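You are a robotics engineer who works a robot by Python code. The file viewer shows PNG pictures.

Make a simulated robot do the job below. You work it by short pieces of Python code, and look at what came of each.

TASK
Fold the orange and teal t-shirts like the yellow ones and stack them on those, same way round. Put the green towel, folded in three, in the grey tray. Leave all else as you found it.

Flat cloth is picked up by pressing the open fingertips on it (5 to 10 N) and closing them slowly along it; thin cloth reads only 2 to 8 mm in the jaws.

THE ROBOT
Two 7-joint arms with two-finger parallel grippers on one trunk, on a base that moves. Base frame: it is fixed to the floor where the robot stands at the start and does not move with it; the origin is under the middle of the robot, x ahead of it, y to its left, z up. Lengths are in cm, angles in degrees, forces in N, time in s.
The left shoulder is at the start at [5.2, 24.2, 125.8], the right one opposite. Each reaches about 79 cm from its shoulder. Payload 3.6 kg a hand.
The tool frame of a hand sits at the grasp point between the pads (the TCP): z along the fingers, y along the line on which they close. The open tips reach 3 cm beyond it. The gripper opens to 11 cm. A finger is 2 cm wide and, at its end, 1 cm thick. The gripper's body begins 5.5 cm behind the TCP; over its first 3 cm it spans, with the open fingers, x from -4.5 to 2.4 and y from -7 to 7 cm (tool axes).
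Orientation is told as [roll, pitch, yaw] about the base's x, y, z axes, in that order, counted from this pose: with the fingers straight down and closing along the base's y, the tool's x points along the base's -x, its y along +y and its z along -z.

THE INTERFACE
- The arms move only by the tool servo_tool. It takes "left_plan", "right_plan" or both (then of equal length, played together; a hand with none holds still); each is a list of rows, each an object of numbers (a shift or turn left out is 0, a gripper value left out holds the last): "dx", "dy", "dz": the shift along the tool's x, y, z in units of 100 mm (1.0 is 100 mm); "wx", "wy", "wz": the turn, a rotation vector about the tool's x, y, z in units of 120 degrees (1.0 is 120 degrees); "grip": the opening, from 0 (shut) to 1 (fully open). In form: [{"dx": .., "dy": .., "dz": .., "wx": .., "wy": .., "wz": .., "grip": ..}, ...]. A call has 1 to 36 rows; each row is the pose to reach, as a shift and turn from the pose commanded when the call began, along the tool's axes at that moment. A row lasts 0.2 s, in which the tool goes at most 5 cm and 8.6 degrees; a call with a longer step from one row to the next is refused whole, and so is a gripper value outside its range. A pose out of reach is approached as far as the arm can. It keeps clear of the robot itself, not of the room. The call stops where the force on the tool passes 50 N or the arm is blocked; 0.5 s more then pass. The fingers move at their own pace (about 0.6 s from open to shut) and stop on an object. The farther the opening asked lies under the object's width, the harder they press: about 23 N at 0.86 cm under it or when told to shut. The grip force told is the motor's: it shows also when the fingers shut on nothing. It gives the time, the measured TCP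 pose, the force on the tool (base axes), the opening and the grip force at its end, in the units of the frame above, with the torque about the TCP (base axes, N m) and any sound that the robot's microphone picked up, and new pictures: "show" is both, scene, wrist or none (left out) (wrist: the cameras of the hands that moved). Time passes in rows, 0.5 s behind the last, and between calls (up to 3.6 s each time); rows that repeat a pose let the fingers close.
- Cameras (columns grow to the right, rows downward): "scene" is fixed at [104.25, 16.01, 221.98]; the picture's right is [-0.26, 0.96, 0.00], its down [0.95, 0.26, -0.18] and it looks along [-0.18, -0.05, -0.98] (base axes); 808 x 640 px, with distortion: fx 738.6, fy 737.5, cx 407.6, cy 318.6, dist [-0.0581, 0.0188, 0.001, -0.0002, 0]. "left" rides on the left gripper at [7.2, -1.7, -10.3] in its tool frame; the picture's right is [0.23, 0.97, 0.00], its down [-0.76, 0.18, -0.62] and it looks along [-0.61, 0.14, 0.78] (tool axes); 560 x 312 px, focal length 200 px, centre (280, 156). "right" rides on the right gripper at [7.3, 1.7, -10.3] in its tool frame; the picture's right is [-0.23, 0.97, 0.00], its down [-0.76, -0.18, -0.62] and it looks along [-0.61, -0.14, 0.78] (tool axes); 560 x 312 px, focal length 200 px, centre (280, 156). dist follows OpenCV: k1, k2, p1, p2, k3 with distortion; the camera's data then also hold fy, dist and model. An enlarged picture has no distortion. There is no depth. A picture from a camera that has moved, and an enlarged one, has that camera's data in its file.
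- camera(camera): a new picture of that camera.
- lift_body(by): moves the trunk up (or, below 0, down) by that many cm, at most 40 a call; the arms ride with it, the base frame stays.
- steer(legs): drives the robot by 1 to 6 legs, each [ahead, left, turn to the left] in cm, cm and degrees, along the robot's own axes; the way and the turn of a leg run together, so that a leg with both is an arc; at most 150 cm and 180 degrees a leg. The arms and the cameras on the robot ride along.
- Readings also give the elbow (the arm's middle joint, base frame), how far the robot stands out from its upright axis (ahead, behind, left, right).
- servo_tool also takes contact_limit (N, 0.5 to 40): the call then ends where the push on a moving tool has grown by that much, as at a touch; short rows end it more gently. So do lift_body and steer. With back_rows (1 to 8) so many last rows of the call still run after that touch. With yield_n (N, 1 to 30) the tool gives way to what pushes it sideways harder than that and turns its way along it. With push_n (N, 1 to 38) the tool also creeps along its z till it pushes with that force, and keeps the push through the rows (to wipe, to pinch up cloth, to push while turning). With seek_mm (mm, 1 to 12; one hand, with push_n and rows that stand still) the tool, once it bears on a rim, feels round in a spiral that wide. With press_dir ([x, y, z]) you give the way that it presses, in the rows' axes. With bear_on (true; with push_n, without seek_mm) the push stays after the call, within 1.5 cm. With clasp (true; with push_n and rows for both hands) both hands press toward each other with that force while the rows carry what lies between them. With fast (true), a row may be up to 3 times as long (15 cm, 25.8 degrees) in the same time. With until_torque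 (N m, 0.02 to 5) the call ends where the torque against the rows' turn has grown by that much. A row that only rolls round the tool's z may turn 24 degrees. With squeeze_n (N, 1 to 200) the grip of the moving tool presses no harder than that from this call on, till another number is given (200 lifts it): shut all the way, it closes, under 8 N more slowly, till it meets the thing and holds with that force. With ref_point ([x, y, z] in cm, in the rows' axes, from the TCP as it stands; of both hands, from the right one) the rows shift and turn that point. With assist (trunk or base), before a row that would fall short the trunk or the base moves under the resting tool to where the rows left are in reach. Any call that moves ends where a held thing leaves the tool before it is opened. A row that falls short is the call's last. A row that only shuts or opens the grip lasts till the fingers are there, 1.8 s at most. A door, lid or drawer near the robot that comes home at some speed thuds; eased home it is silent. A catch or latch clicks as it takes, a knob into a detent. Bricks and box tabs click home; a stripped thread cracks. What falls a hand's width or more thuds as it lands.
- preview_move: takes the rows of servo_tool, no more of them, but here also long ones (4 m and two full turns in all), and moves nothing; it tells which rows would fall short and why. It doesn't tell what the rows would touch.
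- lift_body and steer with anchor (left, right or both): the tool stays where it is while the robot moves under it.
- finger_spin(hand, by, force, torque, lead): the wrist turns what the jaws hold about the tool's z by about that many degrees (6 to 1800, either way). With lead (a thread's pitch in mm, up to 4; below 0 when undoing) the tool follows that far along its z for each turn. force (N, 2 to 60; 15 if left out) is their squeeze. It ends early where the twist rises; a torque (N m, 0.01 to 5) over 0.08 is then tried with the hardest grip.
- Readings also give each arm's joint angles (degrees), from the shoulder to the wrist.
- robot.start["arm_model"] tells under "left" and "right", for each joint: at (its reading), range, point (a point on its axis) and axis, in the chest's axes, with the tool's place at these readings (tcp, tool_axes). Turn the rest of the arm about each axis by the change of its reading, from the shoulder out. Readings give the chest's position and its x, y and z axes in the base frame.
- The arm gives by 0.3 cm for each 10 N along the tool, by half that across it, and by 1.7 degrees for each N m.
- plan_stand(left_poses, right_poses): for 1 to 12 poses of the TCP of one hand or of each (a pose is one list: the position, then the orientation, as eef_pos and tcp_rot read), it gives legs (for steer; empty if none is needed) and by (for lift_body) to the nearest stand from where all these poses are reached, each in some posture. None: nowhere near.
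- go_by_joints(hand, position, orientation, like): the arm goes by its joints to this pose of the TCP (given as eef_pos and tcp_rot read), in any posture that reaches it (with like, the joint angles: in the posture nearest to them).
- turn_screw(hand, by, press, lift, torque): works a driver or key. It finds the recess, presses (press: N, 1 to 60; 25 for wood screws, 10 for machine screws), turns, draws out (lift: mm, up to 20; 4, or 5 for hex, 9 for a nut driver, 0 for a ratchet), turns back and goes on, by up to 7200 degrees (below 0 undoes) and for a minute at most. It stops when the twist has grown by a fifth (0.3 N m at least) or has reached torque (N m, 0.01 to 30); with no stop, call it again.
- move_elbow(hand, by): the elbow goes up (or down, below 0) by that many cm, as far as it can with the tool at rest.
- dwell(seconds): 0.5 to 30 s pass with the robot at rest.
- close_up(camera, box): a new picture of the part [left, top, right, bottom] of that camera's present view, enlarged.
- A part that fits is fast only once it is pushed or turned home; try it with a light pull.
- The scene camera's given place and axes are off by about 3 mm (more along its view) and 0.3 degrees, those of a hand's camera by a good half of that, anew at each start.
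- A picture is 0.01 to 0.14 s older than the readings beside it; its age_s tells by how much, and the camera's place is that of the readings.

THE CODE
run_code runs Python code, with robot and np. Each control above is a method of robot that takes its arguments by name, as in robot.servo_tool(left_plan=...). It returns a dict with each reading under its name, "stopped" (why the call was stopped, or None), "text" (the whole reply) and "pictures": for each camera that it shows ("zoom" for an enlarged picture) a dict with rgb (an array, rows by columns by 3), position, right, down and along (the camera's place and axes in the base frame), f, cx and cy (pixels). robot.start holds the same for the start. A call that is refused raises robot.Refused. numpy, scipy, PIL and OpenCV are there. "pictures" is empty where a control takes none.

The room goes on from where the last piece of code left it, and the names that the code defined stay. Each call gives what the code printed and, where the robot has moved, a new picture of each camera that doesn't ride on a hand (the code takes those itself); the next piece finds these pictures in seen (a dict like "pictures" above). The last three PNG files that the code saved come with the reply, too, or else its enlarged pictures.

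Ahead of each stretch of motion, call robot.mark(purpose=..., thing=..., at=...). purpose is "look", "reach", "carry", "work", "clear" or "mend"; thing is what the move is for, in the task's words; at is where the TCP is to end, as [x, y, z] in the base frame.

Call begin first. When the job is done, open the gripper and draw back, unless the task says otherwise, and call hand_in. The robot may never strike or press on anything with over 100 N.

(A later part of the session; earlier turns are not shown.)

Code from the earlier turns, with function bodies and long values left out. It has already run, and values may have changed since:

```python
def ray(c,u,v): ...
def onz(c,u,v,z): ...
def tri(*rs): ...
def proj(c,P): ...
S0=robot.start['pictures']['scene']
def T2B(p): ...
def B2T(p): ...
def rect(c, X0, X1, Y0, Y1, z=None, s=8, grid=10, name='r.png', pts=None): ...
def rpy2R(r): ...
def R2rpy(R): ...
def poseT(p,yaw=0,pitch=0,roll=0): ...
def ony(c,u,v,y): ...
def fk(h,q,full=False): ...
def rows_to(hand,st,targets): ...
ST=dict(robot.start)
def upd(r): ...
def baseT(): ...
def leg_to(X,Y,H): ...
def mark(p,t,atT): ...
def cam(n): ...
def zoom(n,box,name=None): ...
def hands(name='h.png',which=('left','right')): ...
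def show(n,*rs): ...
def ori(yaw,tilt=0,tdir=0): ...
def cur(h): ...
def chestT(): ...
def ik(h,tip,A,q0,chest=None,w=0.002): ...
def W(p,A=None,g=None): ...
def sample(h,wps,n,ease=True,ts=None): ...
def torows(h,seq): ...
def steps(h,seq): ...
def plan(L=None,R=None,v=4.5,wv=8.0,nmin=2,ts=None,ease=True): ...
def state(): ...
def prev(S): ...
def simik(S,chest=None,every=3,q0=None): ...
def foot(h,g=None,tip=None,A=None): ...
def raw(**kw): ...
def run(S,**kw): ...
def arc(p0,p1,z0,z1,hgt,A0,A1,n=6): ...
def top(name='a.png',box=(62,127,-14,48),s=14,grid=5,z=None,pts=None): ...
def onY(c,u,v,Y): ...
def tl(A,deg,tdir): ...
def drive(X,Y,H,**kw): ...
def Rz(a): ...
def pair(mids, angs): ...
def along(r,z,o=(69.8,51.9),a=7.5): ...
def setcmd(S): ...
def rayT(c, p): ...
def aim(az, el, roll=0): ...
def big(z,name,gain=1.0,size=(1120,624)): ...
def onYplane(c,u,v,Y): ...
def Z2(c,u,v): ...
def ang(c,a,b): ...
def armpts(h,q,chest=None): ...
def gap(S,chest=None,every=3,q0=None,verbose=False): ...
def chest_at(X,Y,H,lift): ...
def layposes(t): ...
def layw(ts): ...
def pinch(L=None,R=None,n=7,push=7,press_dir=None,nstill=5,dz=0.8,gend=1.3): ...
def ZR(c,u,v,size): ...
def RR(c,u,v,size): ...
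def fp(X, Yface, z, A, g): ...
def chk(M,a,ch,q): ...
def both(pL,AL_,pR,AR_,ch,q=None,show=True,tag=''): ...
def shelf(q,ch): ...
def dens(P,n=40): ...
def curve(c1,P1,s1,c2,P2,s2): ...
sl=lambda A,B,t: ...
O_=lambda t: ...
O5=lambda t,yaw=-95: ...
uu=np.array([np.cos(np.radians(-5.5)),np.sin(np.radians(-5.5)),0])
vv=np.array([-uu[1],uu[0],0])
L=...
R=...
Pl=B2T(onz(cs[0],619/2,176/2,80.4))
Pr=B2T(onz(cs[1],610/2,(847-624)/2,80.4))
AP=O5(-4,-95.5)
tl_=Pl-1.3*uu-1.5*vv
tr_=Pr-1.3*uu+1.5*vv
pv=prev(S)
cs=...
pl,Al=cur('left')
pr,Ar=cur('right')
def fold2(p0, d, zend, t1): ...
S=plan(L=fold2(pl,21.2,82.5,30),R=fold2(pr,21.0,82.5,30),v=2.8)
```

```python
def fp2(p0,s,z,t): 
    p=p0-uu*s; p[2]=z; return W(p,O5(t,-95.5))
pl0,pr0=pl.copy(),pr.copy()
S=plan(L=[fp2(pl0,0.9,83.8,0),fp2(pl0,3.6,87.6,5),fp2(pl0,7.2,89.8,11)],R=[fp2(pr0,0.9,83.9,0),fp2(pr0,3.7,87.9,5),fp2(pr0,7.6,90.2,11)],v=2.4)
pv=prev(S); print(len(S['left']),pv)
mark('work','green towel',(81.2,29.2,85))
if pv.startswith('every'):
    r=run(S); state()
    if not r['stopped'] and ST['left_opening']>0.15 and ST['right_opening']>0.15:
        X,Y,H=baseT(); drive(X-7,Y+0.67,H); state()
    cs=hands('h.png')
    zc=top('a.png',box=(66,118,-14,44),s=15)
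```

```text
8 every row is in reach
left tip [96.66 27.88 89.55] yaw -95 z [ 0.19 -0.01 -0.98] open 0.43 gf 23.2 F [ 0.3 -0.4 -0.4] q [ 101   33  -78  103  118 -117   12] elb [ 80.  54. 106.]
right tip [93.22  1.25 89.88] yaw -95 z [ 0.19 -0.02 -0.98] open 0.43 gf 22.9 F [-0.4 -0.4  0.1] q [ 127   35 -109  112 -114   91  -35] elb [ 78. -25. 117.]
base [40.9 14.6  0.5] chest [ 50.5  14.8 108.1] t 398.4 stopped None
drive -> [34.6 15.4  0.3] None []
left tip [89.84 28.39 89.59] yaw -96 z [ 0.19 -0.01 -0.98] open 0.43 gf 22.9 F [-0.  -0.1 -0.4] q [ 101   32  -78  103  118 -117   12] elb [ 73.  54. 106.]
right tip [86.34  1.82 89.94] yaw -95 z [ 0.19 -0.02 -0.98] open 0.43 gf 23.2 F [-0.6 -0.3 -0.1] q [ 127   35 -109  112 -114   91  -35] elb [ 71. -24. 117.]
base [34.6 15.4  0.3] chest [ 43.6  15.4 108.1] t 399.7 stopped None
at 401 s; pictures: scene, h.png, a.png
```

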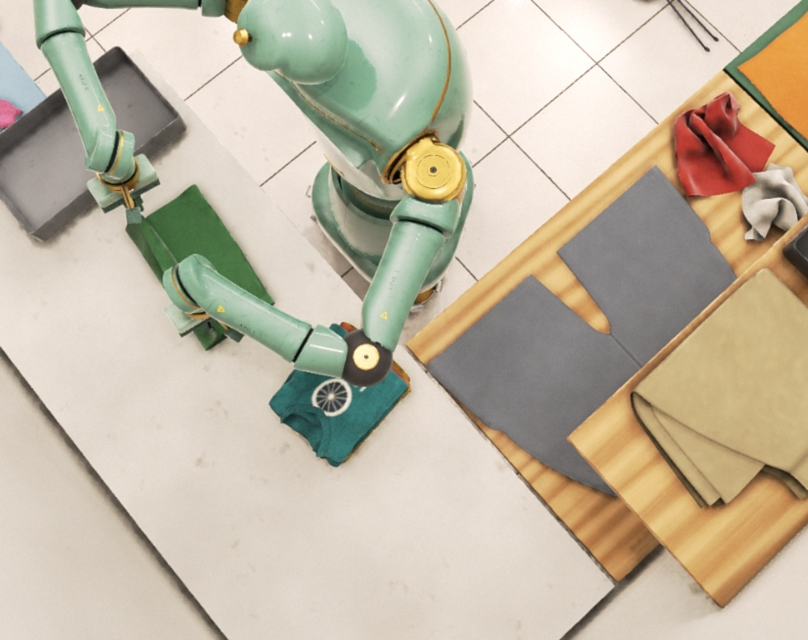

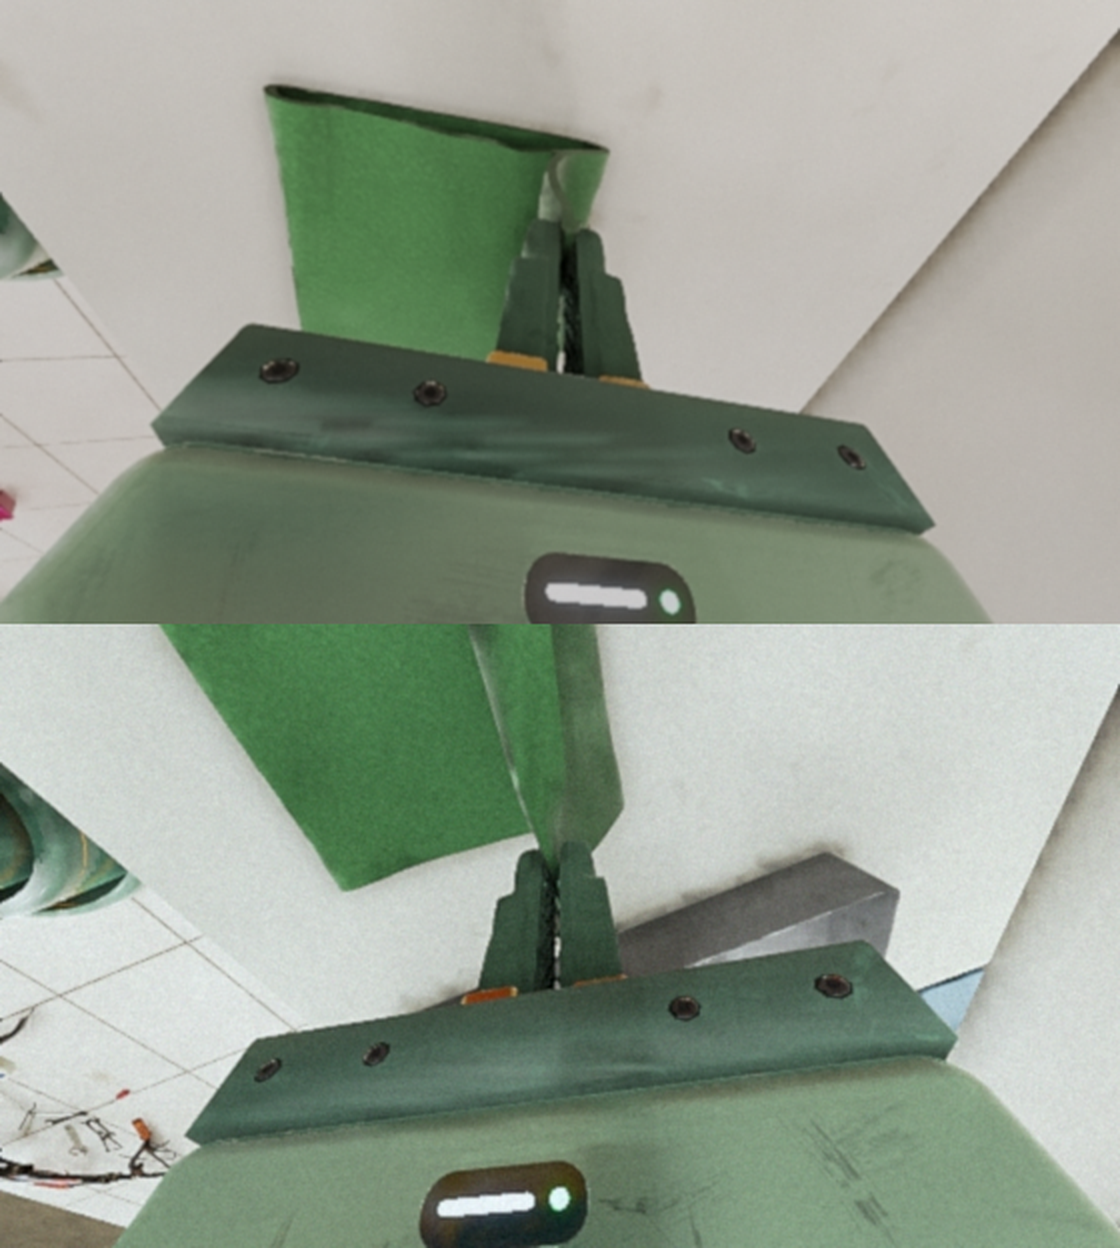

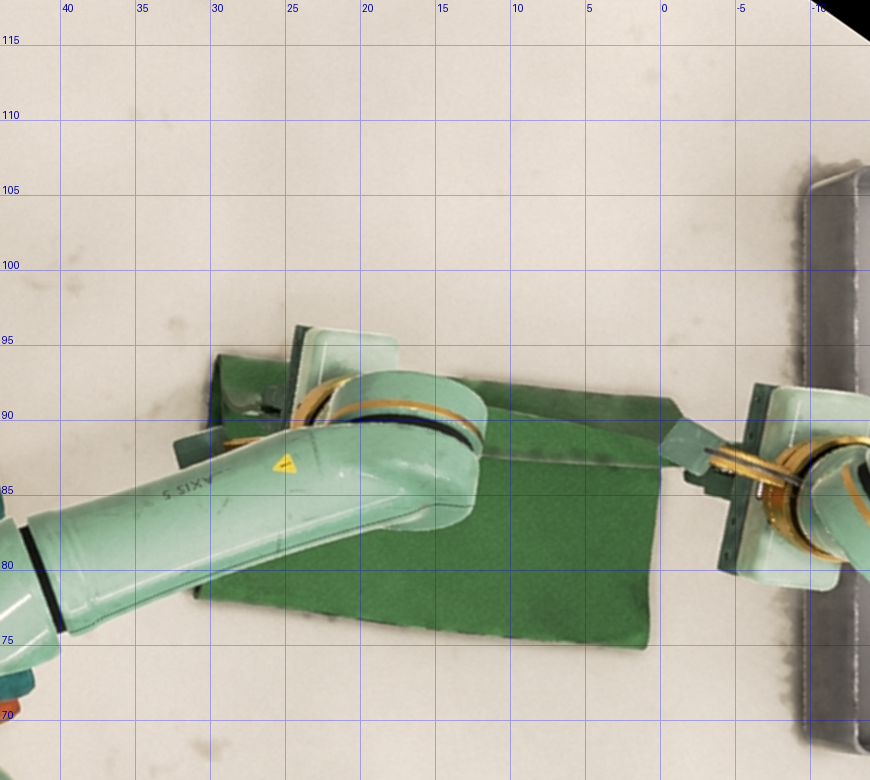

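```python
for tR in(34,32,30):
    S=plan(L=[fp2(pl0,18.3,86.8,25),fp2(pl0,21.3,82.7,36)],R=[fp2(pr0,19.0,87.0,24),fp2(pr0,22.3,82.7,tR)],v=2.2,wv=5)
    pv=prev(S); print(tR,len(S['left']),pv)
    if pv.startswith('every'): break
if pv.startswith('every'):
    r=run(S); state()
    cs=hands('h.png')
    zc=top('a.png',box=(66,118,-14,44),s=15)
```

```text
34 9 every row is in reach
left tip [82.74 29.28 82.67] yaw -95 z [ 0.59 -0.05 -0.81] open 0.43 gf 22.7 F [ 0.3 -0.4 -0.6] q [  84   44  -85  138   74 -112   32] elb [68. 59. 99.]
right tip [78.68  2.68 82.67] yaw -95 z [ 0.55 -0.05 -0.83] open 0.43 gf 22.8 F [-0.4  0.  -0.1] q [ 122   28 -123  142 -160   99    8] elb [ 74. -21. 114.]
base [34.6 15.4  0.3] chest [ 43.7  15.4 108.1] t 402.9 stopped None
at 403 s; pictures: scene, h.png, a.png
```

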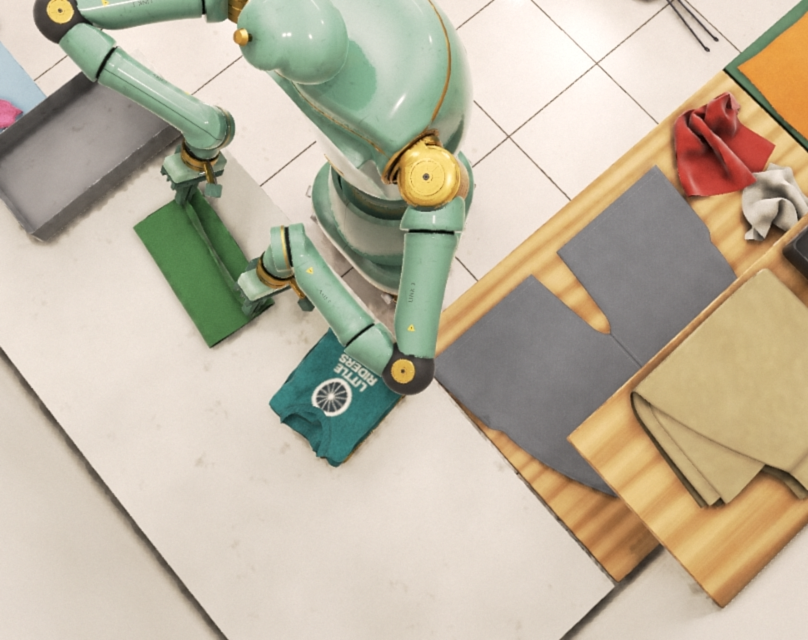

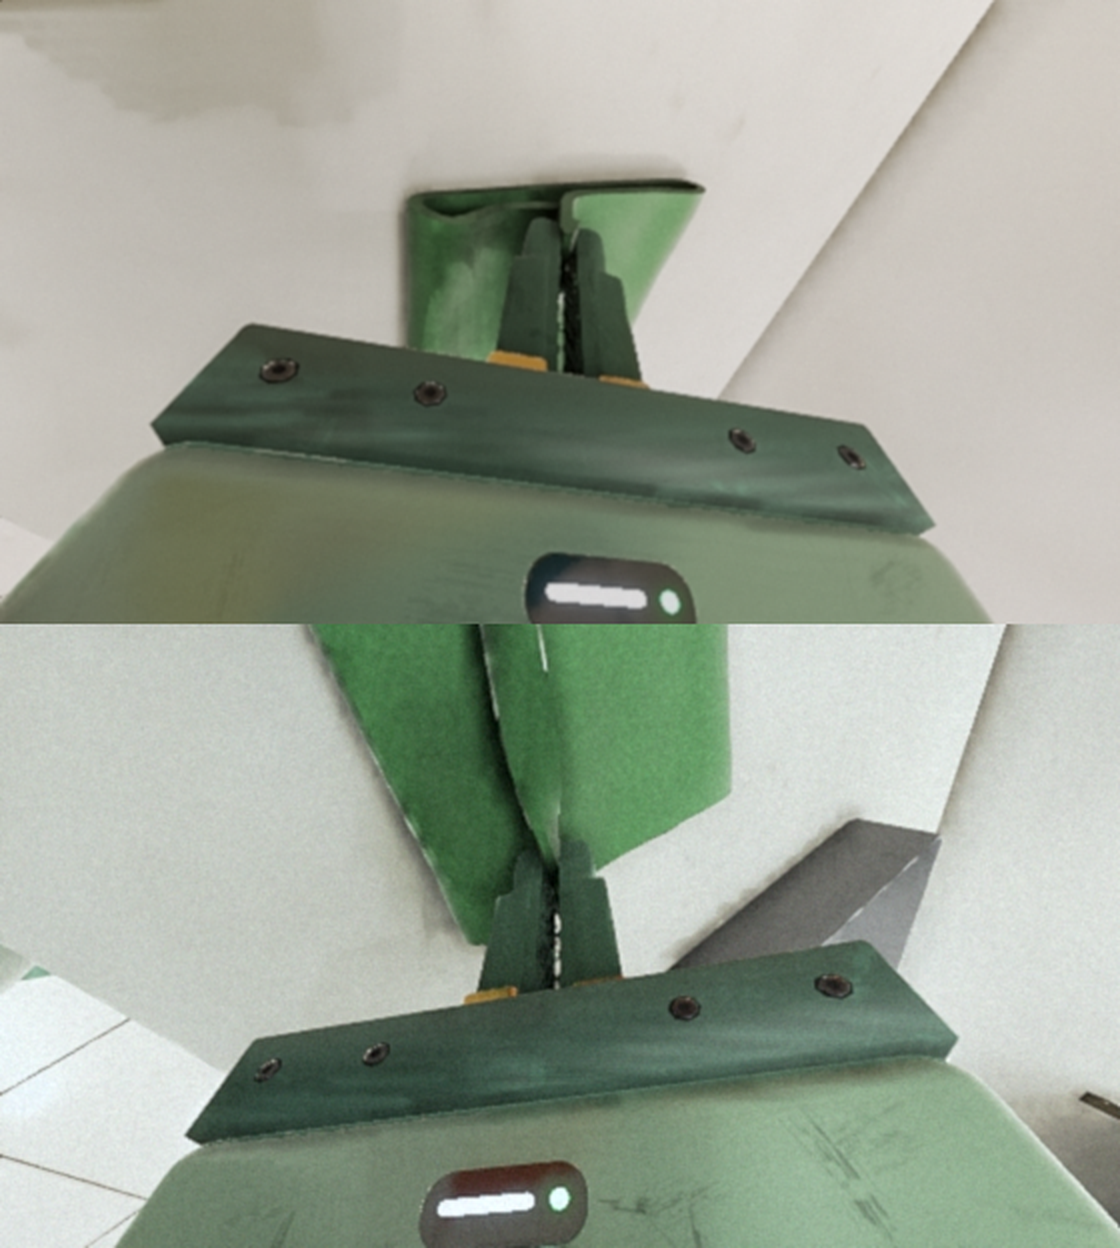

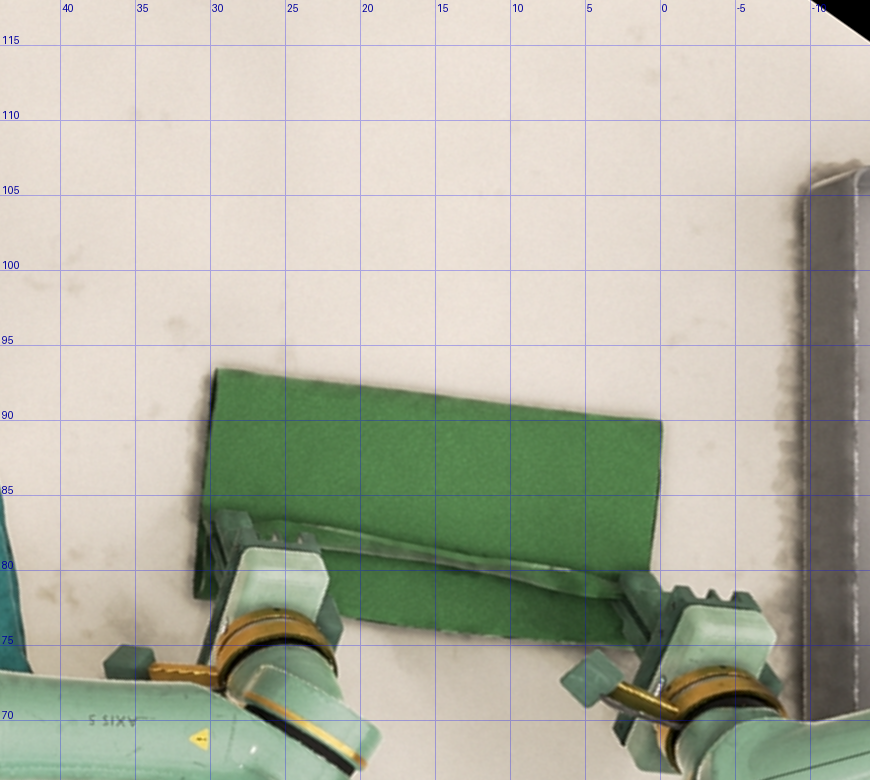

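```python
pl,Al=cur('left');pr,Ar=cur('right')
L=[W(pl-0.9*uu+[0,0,0.3],O5(32,-95.5),2.2),W(pl-3.4*uu+[0,0,0.8],O5(20,-95.5),3.4),W(pl-3.6*uu+[0,0,3.6],O5(8,-95.5),4.8)]
R=[W(pr-0.9*uu+[0,0,0.3],O5(30,-95.5),2.2),W(pr-3.2*uu+[0,0,0.8],O5(19,-95.5),3.4),W(pr-3.2*uu+[0,0,3.6],O5(8,-95.5),4.8)]
S=plan(L=L,R=R,v=1.5,nmin=9,ts=[0,0.3,0.65,1])
pv=prev(S); print(len(S['left']),pv)
mark('clear','green towel',pl-3.6*uu+[0,0,6.6])
if pv.startswith('every'):
    r=run(S); state()
    cs=hands('h.png')
    zc=top('a.png',box=(62,112,-38,38),s=14)
```

```text
9 every row is in reach
left tip [79.14 29.62 86.3 ] yaw -95 z [ 0.14 -0.01 -0.99] open 4.68 gf 0.0 F [ 0.1 -0.1 -0.4] q [  99   41  -83  127  119 -115   26] elb [ 70.  58. 105.]
right tip [75.52  3.02 86.25] yaw -96 z [ 0.14 -0.01 -0.99] open 4.63 gf 0.0 F [-0.4 -0.4  0.1] q [ 123   36 -107  134 -120   92  -15] elb [ 72. -25. 115.]
base [34.6 15.4  0.3] chest [ 43.6  15.4 108.1] t 405.6 stopped None
at 406 s; pictures: scene, h.png, a.png
```

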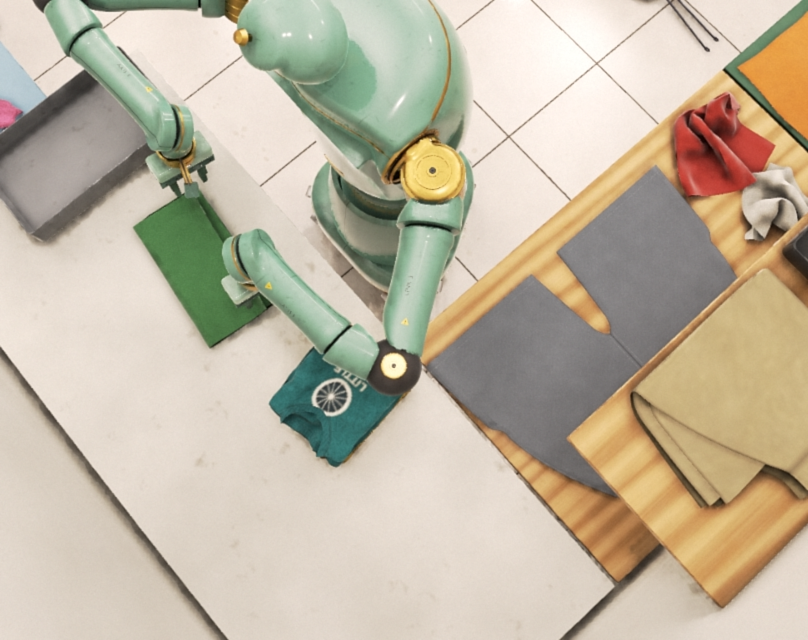

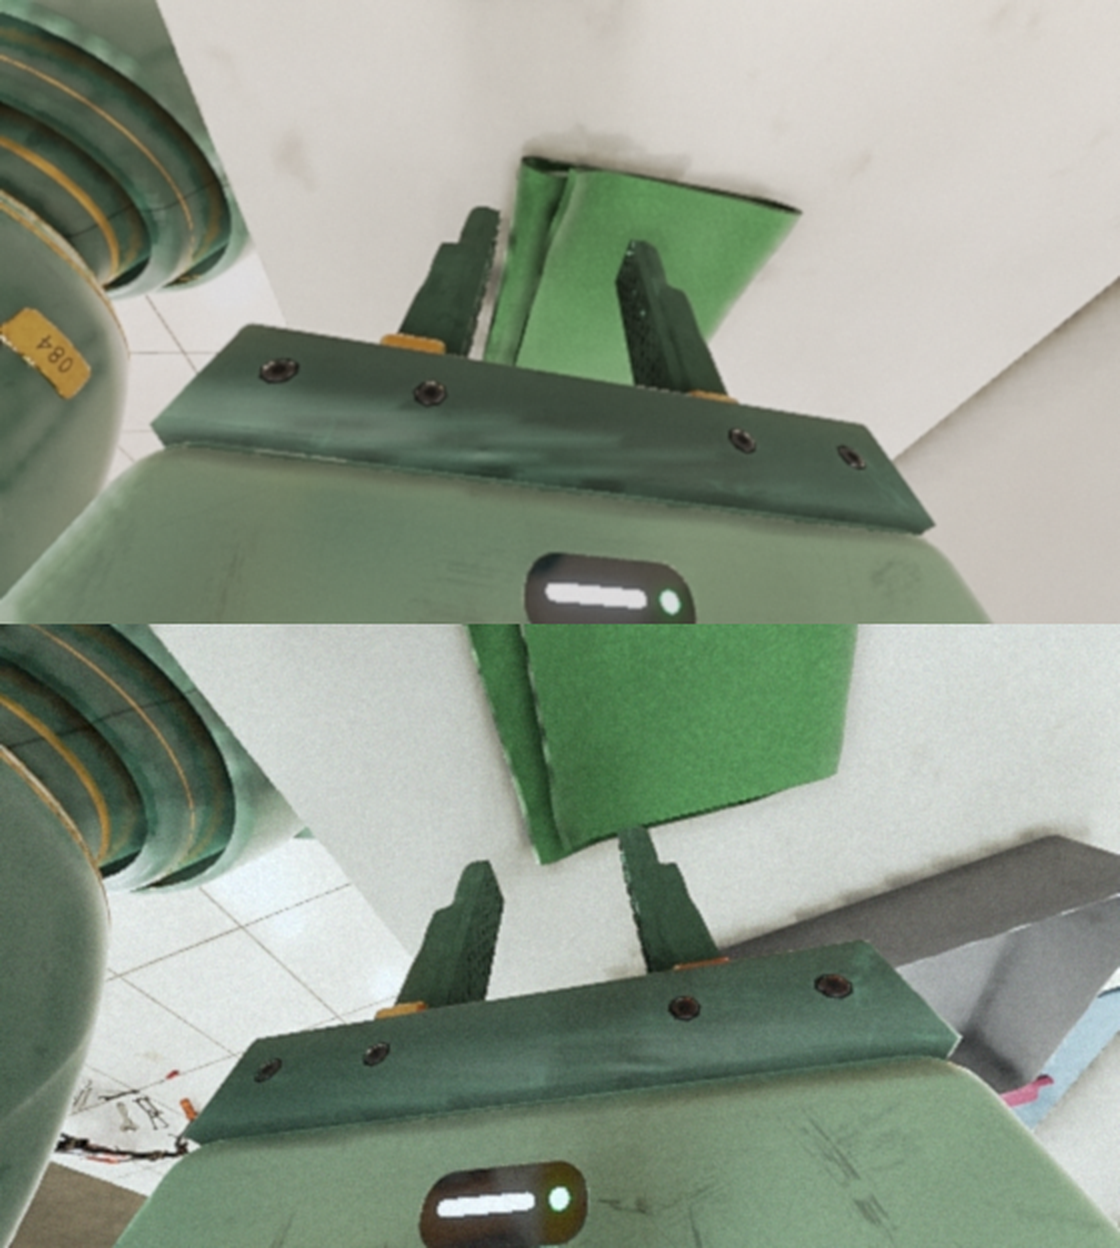

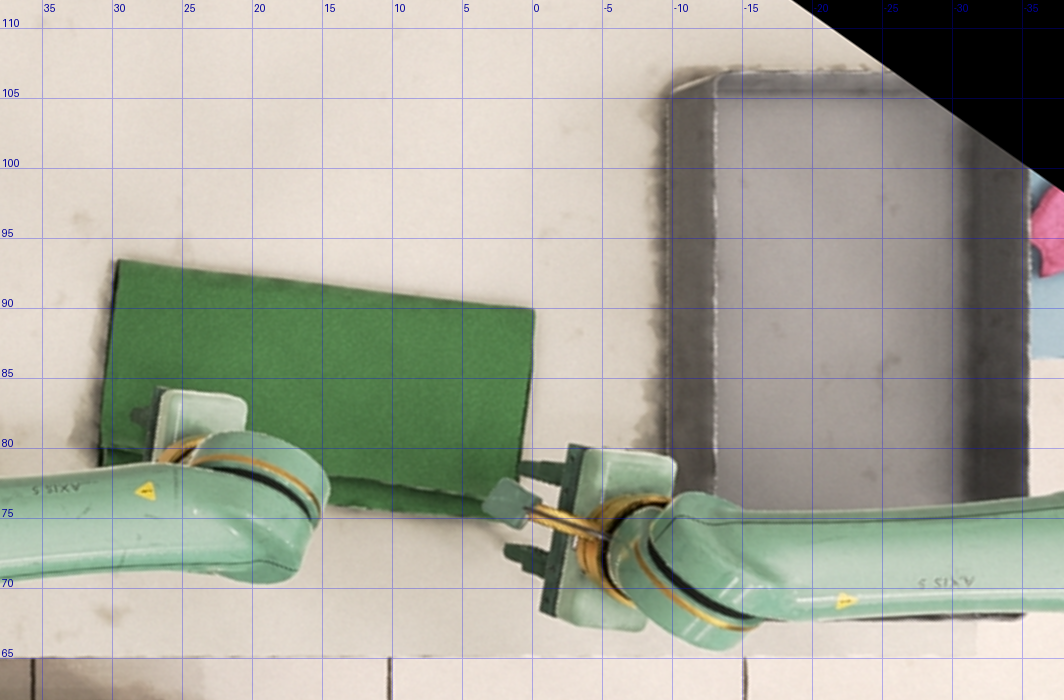

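```python
print('left',[B2T(onz(cs[0],u/2,v/2,80.6)).round(1).tolist() for u,v in((523,160),(510,235),(495,310),(486,358))],[B2T(onz(cs[0],u/2,v/2,81.3)).round(1).tolist() for u,v in((570,170),(545,255),(518,362))])
print('right',[B2T(onz(cs[1],u/2,(v-624)/2,80.6)).round(1).tolist() for u,v in((540,862),(513,780),(490,705),(470,630))],[B2T(onz(cs[1],u/2,(v-624)/2,81.3)).round(1).tolist() for u,v in((562,845),(545,770),(522,630))])
print('floor things',[B2T(onz(cs[1],u/2,(v-624)/2,0)).round(0).tolist() for u,v in((60,1140),(190,1160),(175,1075),(120,1120))])
print('tray',[B2T(onz(cs[1],u/2,(v-624)/2,zz)).round(1).tolist() for u,v,zz in((1058,836,80),(722,948,80),(1118,897,85.5),(905,965,85.5))])
c=cam('scene'); rect(c,-10,70,-45,45,z=0,s=9,grid=10,name='f.png')
rect(S0 if isinstance(S0,dict) and 'rgb' in S0 else S0['scene'],-10,70,-45,45,z=0,s=9,grid=10,name='f0.png')
for (X,Y,H,lf) in((42,-4,-35,-10),(42,0,-40,-10),(42,-6,-30,-10)):
    ch=chest_at(X,Y,H,lf); q=None
    for y,zz,t in((-27,101,0),(-23,92,8),(-17.5,83,20)):
        q=both((98,y,zz),tl(ori(-180),t,-90),(76,y,zz),tl(ori(-180),t,-90),ch,q,tag=str((X,Y,H,y)))
```

```text
left [[78.0, 30.7, 80.6], [77.6, 26.8, 80.6], [77.0, 21.7, 80.6], [76.5, 17.6, 80.6]] [[80.1, 30.7, 81.3], [79.4, 26.1, 81.3], [78.6, 18.0, 81.3]]
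right [[74.4, 0.9, 80.6], [74.7, 5.2, 80.6], [75.0, 8.3, 80.6], [75.3, 10.8, 80.6]] [[75.8, 1.7, 81.3], [76.2, 5.3, 81.3], [77.1, 10.2, 81.3]]
floor things [[-137.0, -75.0, 0.0], [-116.0, -110.0, 0.0], [-76.0, -65.0, 0.0], [-111.0, -76.0, 0.0]]
tray [[105.7, -10.6, 80.0], [83.6, -10.2, 80.0], [103.0, -10.7, 85.5], [91.6, -10.6, 85.5]]
(42, -4, -35, -27) l [  96   20  -67   71  132 -139  -43] e0.0/0.0 el[ 92   0 114] | r [ 117   12  -95  104 -106  103   23] e0.0/0.0 el[ 57 -49 125] gap 7.0
(42, -4, -35, -23) l [  77   31  -58   89  113 -124  -53] e0.0/0.0 el[ 92   7 106] | r [ 110    0 -103  103 -117  100   36] e0.0/0.0 el[ 62 -44 121] gap 7.0
(42, -4, -35, -17.5) l [ 54  44 -48 101  94 -98 -73] e0.0/0.0 el[ 89  17 100] | r [ 103  -20 -114   90 -124  102   44] e0.0/0.0 el[ 66 -34 116] gap 7.0
(42, 0, -40, -27) l [  96   21  -68   68  131 -138  -43] e0.0/0.0 el[ 93   0 115] | r [ 117   11  -96   98 -106  103   13] e0.0/0.0 el[ 54 -46 125] gap 7.0
(42, 0, -40, -23) l [  78   33  -59   88  112 -122  -51] e0.0/0.0 el[ 94   8 107] | r [ 110    0 -103   99 -117   99   27] e0.0/0.0 el[ 58 -42 121] gap 7.0
(42, 0, -40, -17.5) l [ 55  47 -50 101  93 -94 -70] e0.0/0.0 el[ 91  18 101] | r [ 103  -19 -114   89 -126  100   38] e0.0/0.0 el[ 63 -33 116] gap 7.0
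(42, -6, -30, -27) l [  96   14  -67   68  131 -139  -46] e0.0/0.0 el[ 91   0 114] | r [ 117   16  -94  109 -106  103   29] e0.0/0.0 el[ 60 -51 124] gap 7.0
(42, -6, -30, -23) l [  77   26  -58   87  112 -125  -55] e0.0/0.0 el[ 91   7 106] | r [ 110    3 -103  107 -117  100   42] e0.0/0.0 el[ 65 -46 121] gap 7.0
(42, -6, -30, -17.5) l [  55   39  -48   98   94 -101  -76] e0.0/0.0 el[87 16 99] | r [ 103  -18 -114   92 -124  102   49] e0.0/0.0 el[ 68 -35 116] gap 7.0
at 406 s; pictures: f.png, f0.png
```

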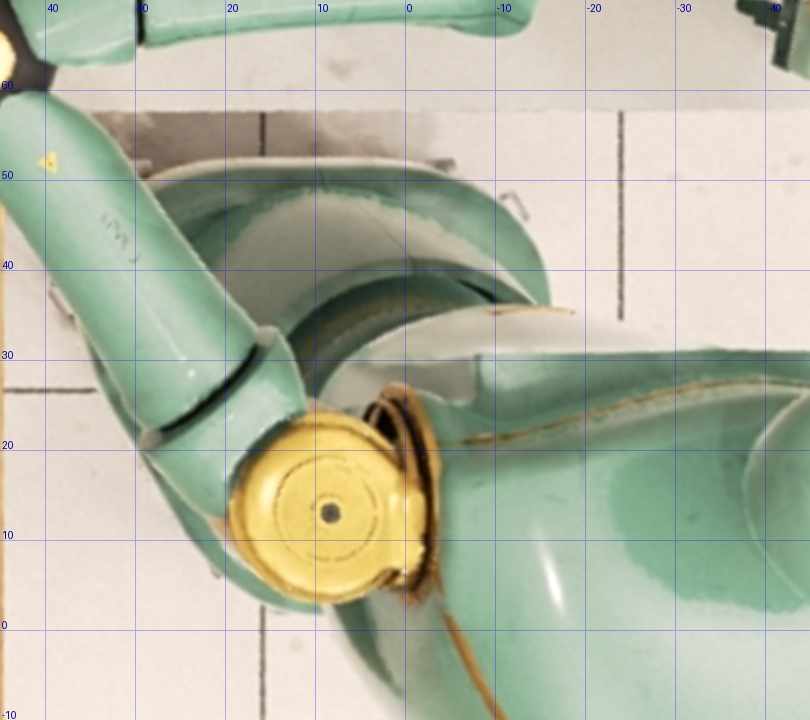

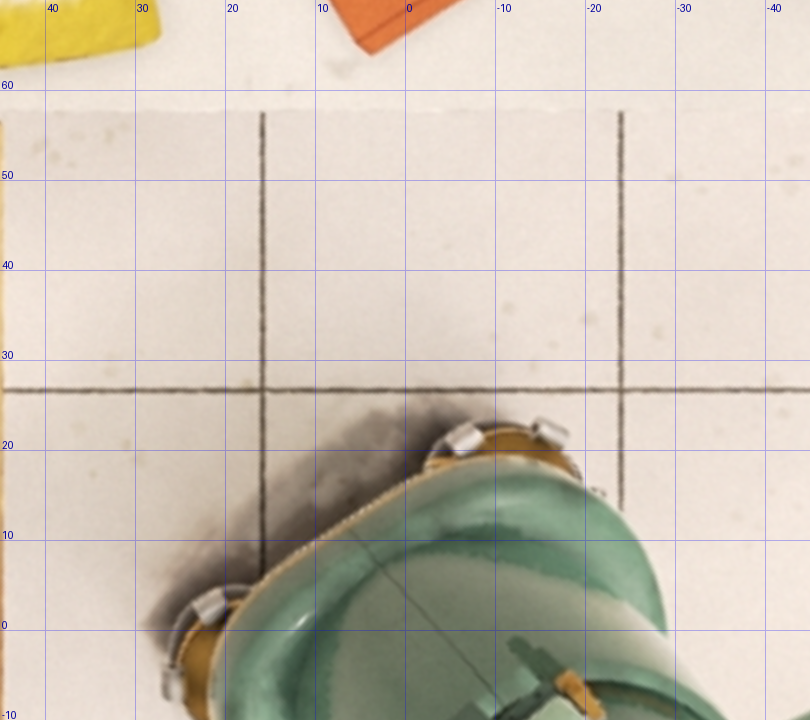

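```python
AP=O5(6,-96.5)
tL_=np.array([79.7,26.6,82.2]);tR_=np.array([76.7,4.8,82.2])
S=plan(L=[W(tL_+[-0.1,0.5,1.8],AP,5.2),W(tL_,AP,5.2)],R=[W(tR_+[-0.2,-0.3,1.8],AP,5.2),W(tR_,AP,5.2)],v=2.0,nmin=4)
pv=prev(S); print(len(S['left']),pv,gap(S))
mark('reach','green towel',tL_+[0,0,2])
if pv.startswith('every'):
    run(S); state()
    cs=hands('h0.png')
    sh=tuple(1.9*uu[:2])
    pinch(L=sh,R=sh,dz=0.9,nstill=6,push=8,gend=1.9); state()
    cs=hands('h.png')
```

```text
4 every row is in reach [10.4, 7.0, 6.9]
left tip [79.66 26.63 82.2 ] yaw -97 z [ 0.11 -0.01 -0.99] open 5.06 gf 0.1 F [ 0.2  0.  -0.1] q [  94   35  -85  121  113 -113   25] elb [ 72.  55. 103.]
right tip [76.66  4.77 82.19] yaw -96 z [ 0.1  -0.01 -1.  ] open 5.14 gf 0.0 F [-0.3 -0.2  0.3] q [ 117   32 -110  127 -122   89  -14] elb [ 73. -23. 112.]
base [34.6 15.4  0.3] chest [ 43.6  15.4 108.1] t 407.0 stopped None
left tip [81.51 26.32 80.58] yaw -97 z [ 0.11 -0.02 -0.99] open 1.01 gf 22.0 F [-1.1 -0.6  8.1] q [  91   34  -84  116  109 -111   21] elb [ 72.  55. 101.]
right tip [78.56  4.57 80.86] yaw -96 z [ 0.11 -0.01 -0.99] open 0.98 gf 21.1 F [-1.9  0.1  9.4] q [ 115   32 -111  123 -123   87  -17] elb [ 74. -23. 111.]
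base [34.6 15.4  0.3] chest [ 43.5  15.4 108.1] t 410.7 stopped None
at 411 s; pictures: scene, h0.png, h.png
```

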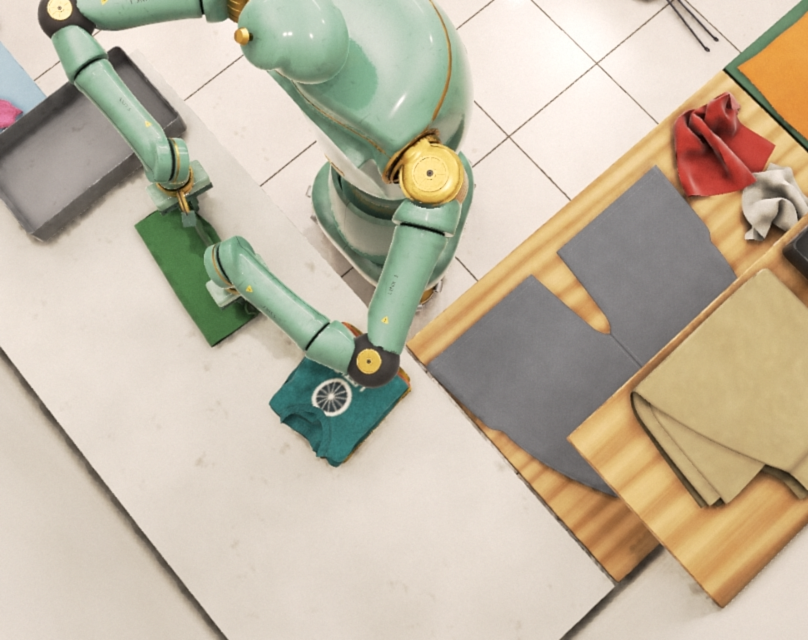

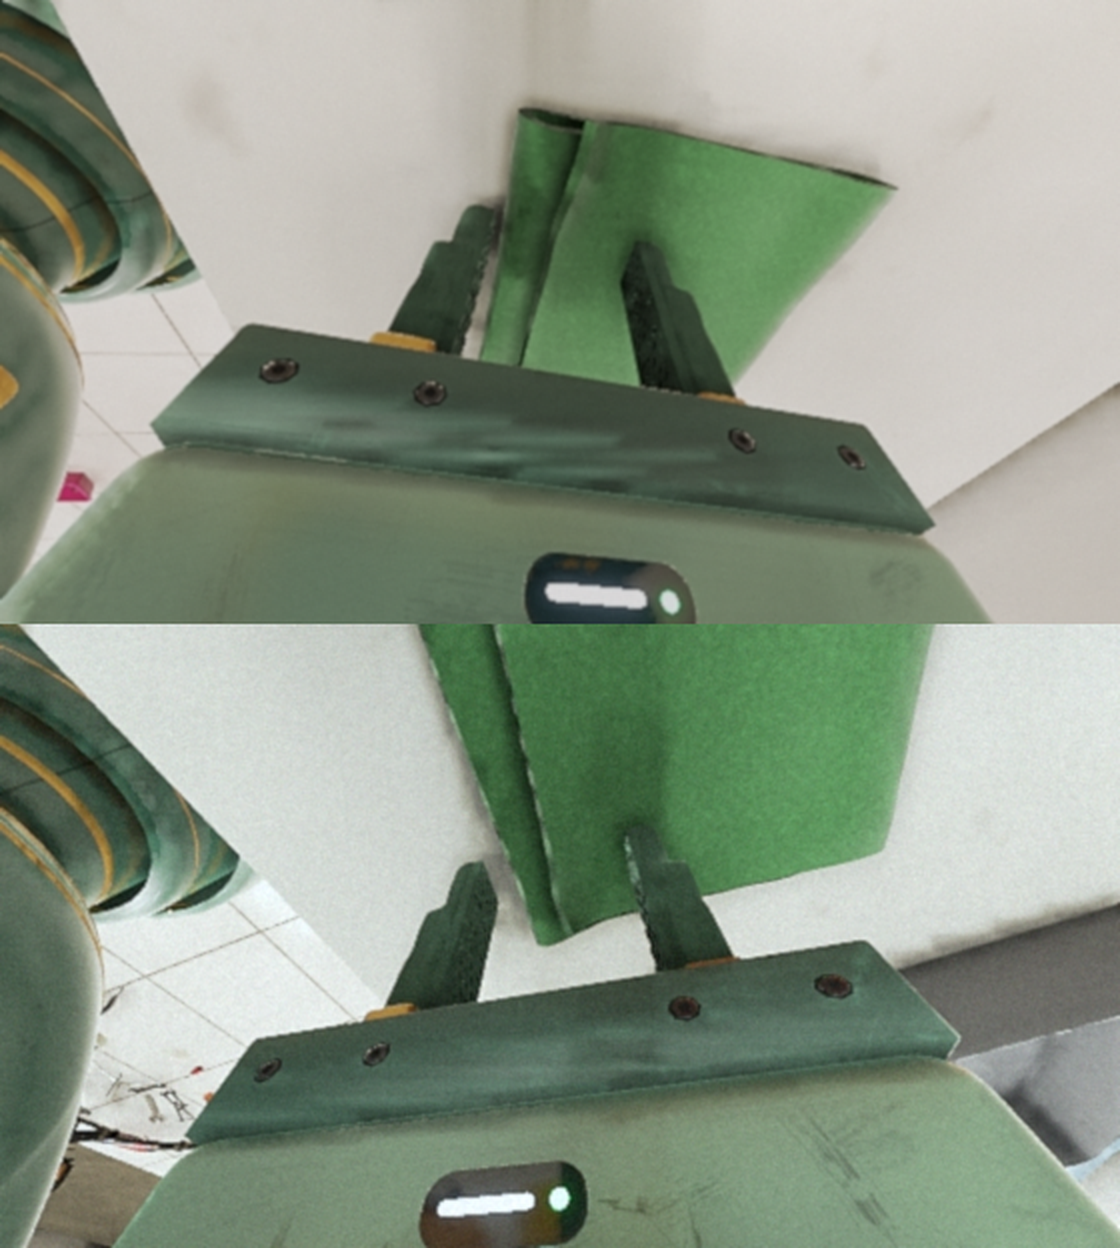

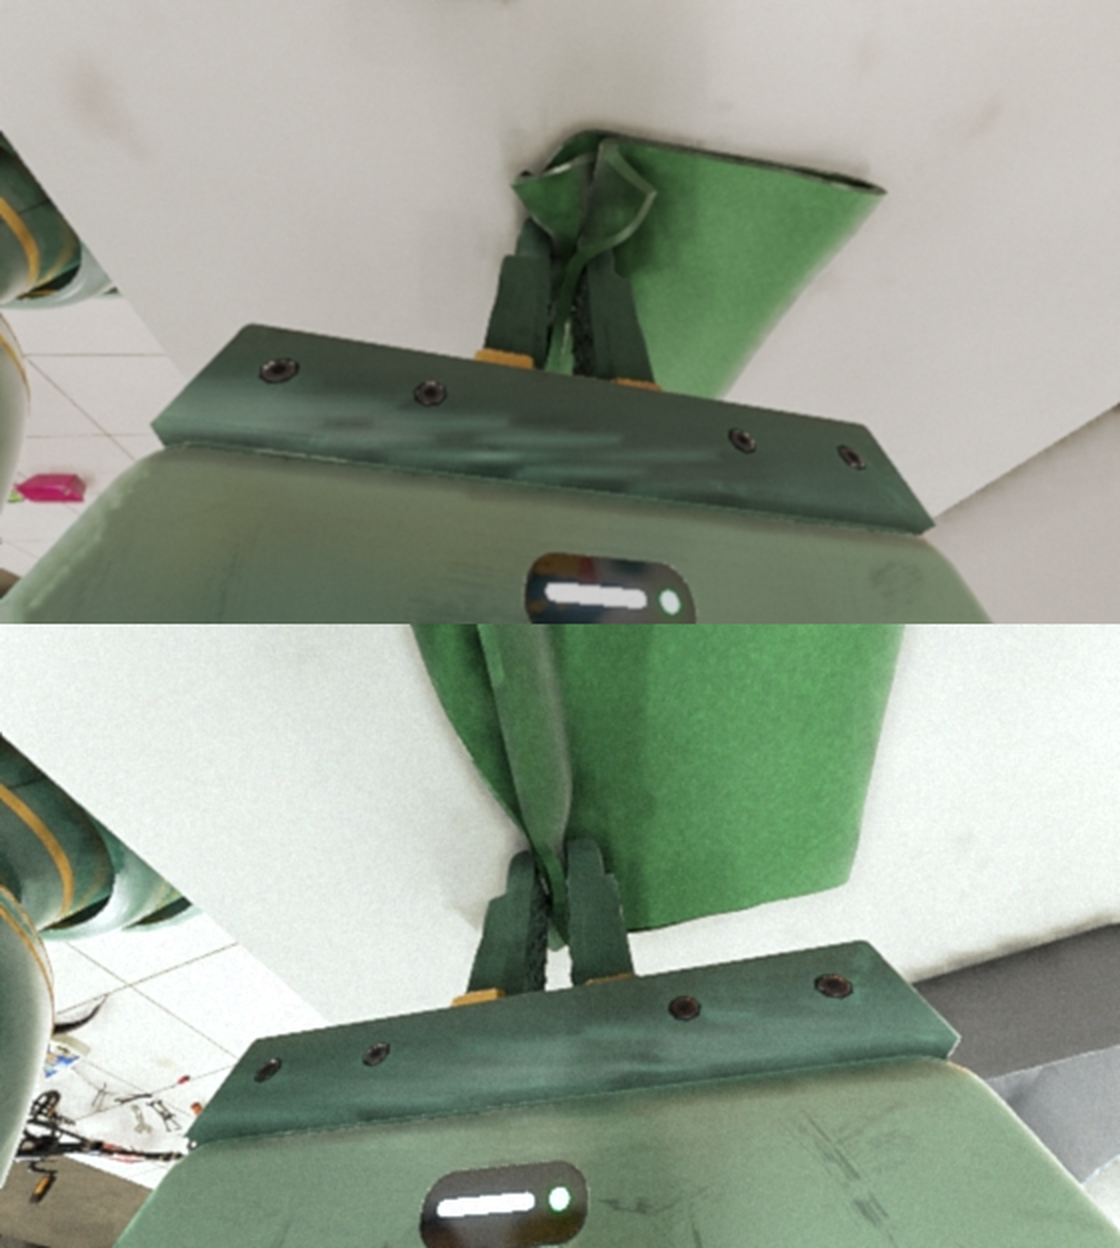

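```python
pl,Al=cur('left');pr,Ar=cur('right')
mark('carry','green towel',(98,-17.5,85.5))
S=plan(L=[W(pl+0.6*uu+[0,0,3.5],Al),W(pl+4*uu+[0,0,8.5],Al)],R=[W(pr+0.6*uu+[0,0,3.3],Ar),W(pr+4*uu+[0,0,8.2],Ar)],v=2.2)
run(S); state()
cs=hands('h.png')
z=zoom('scene',(110,170,310,360)); big(z,'s.png',1.2,(1010,801))
```

```text
left tip [85.66 25.91 88.75] yaw -97 z [ 0.1  -0.02 -0.99] open 1.01 gf 22.2 F [ 0.  -1.2 -0.6] q [ 103   31  -82  107  124 -116   18] elb [ 74.  53. 107.]
right tip [82.67  4.19 88.74] yaw -96 z [ 0.1  -0.01 -0.99] open 0.79 gf 16.8 F [-0.2  0.7  0. ] q [ 124   33 -106  115 -112   93  -31] elb [ 72. -23. 116.]
base [34.6 15.4  0.3] chest [ 43.7  15.4 108.1] t 412.5 stopped None
at 413 s; pictures: scene, h.png, s.png
```

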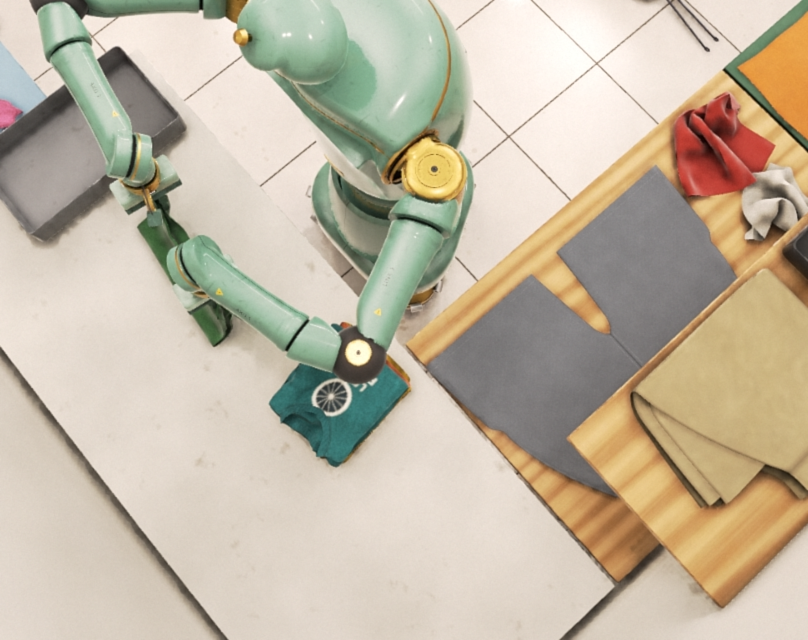

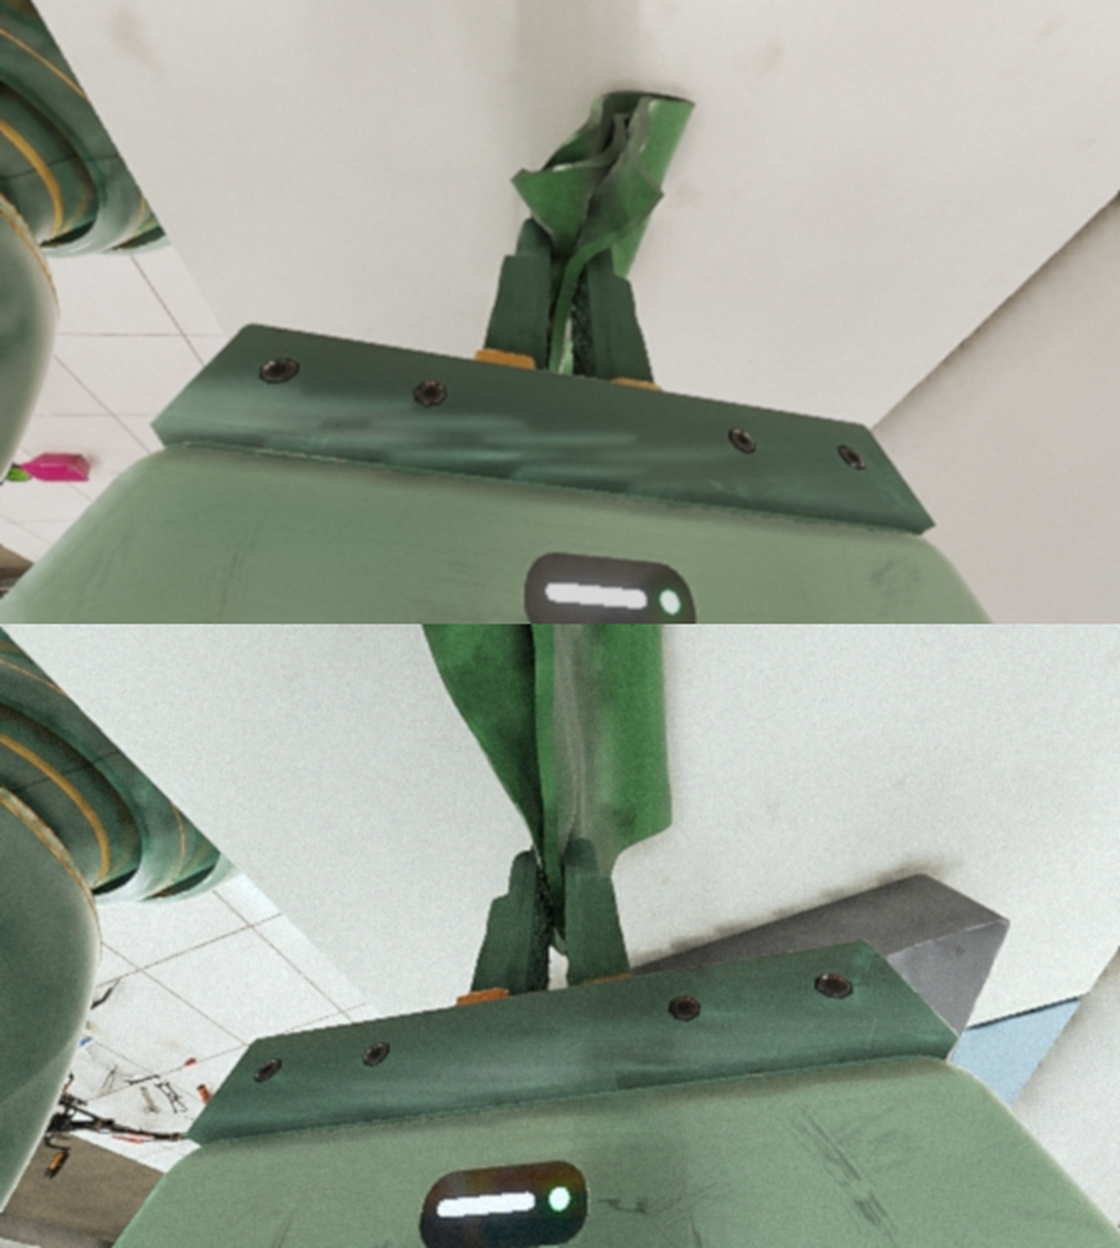

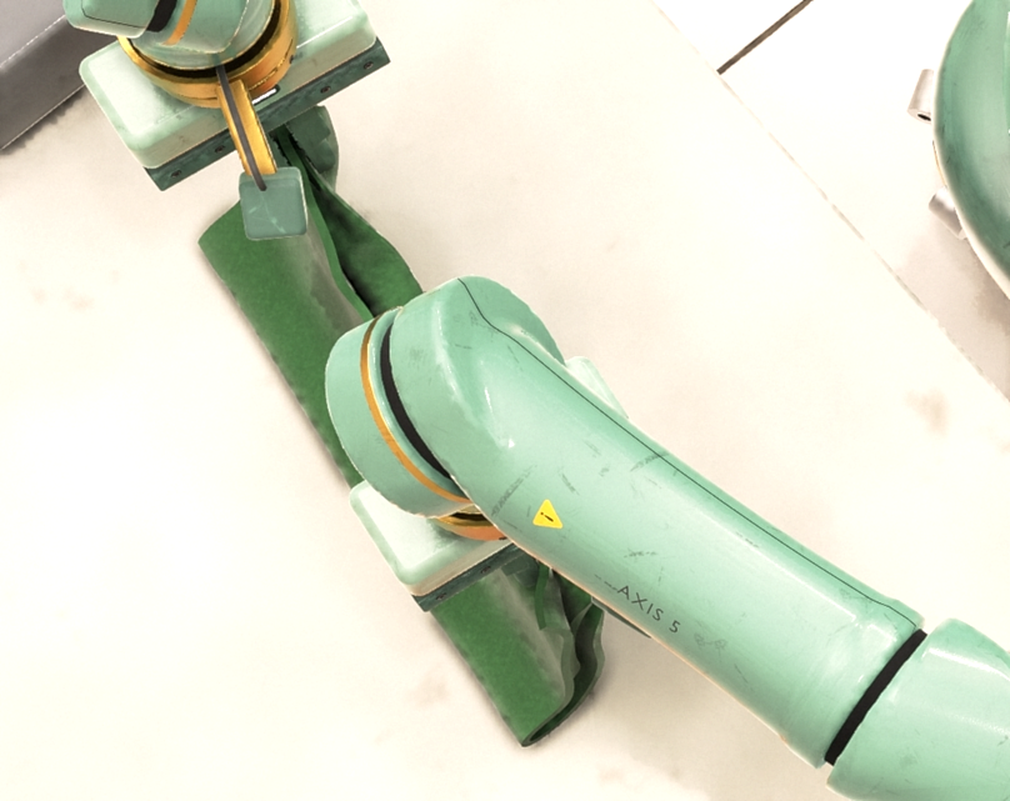

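```python
r=upd(robot.lift_body(by=10)); print(r['stopped'])
S=plan(**pair([[86.2,21.6,101.5]],[-50.2]),v=3.0,wv=6.0)
pv=prev(S); print(len(S['left']),pv,gap(S))
if pv.startswith('every') and not r['stopped']:
    r=run(S)
    if not r['stopped']: drive(40,-4,-33)
state()
cs=hands('h.png')
```

```text
None
11 every row is in reach [6.7, 5.1, 5.1, 6.7, 6.9]
drive -> [ 39.7  -3.5 -32.5] None []
left tip [ 97.92 -26.54 101.66] yaw -180 z [ 0.   -0.11 -0.99] open 0.96 gf 21.2 F [-0.2 -0.1 -0.5] q [  98   19  -77   65  124 -117  -62] elb [ 89.   3. 118.]
right tip [ 75.98 -26.16 101.64] yaw -179 z [ 0.   -0.1  -0.99] open 0.77 gf 16.4 F [-0.1 -0.3  0. ] q [ 114   10  -97  100 -113  107   22] elb [ 58. -46. 126.]
base [ 39.7  -3.5 -32.5] chest [ 44.7  -6.5 118.2] t 419.6 stopped None
at 420 s; pictures: scene, h.png
```

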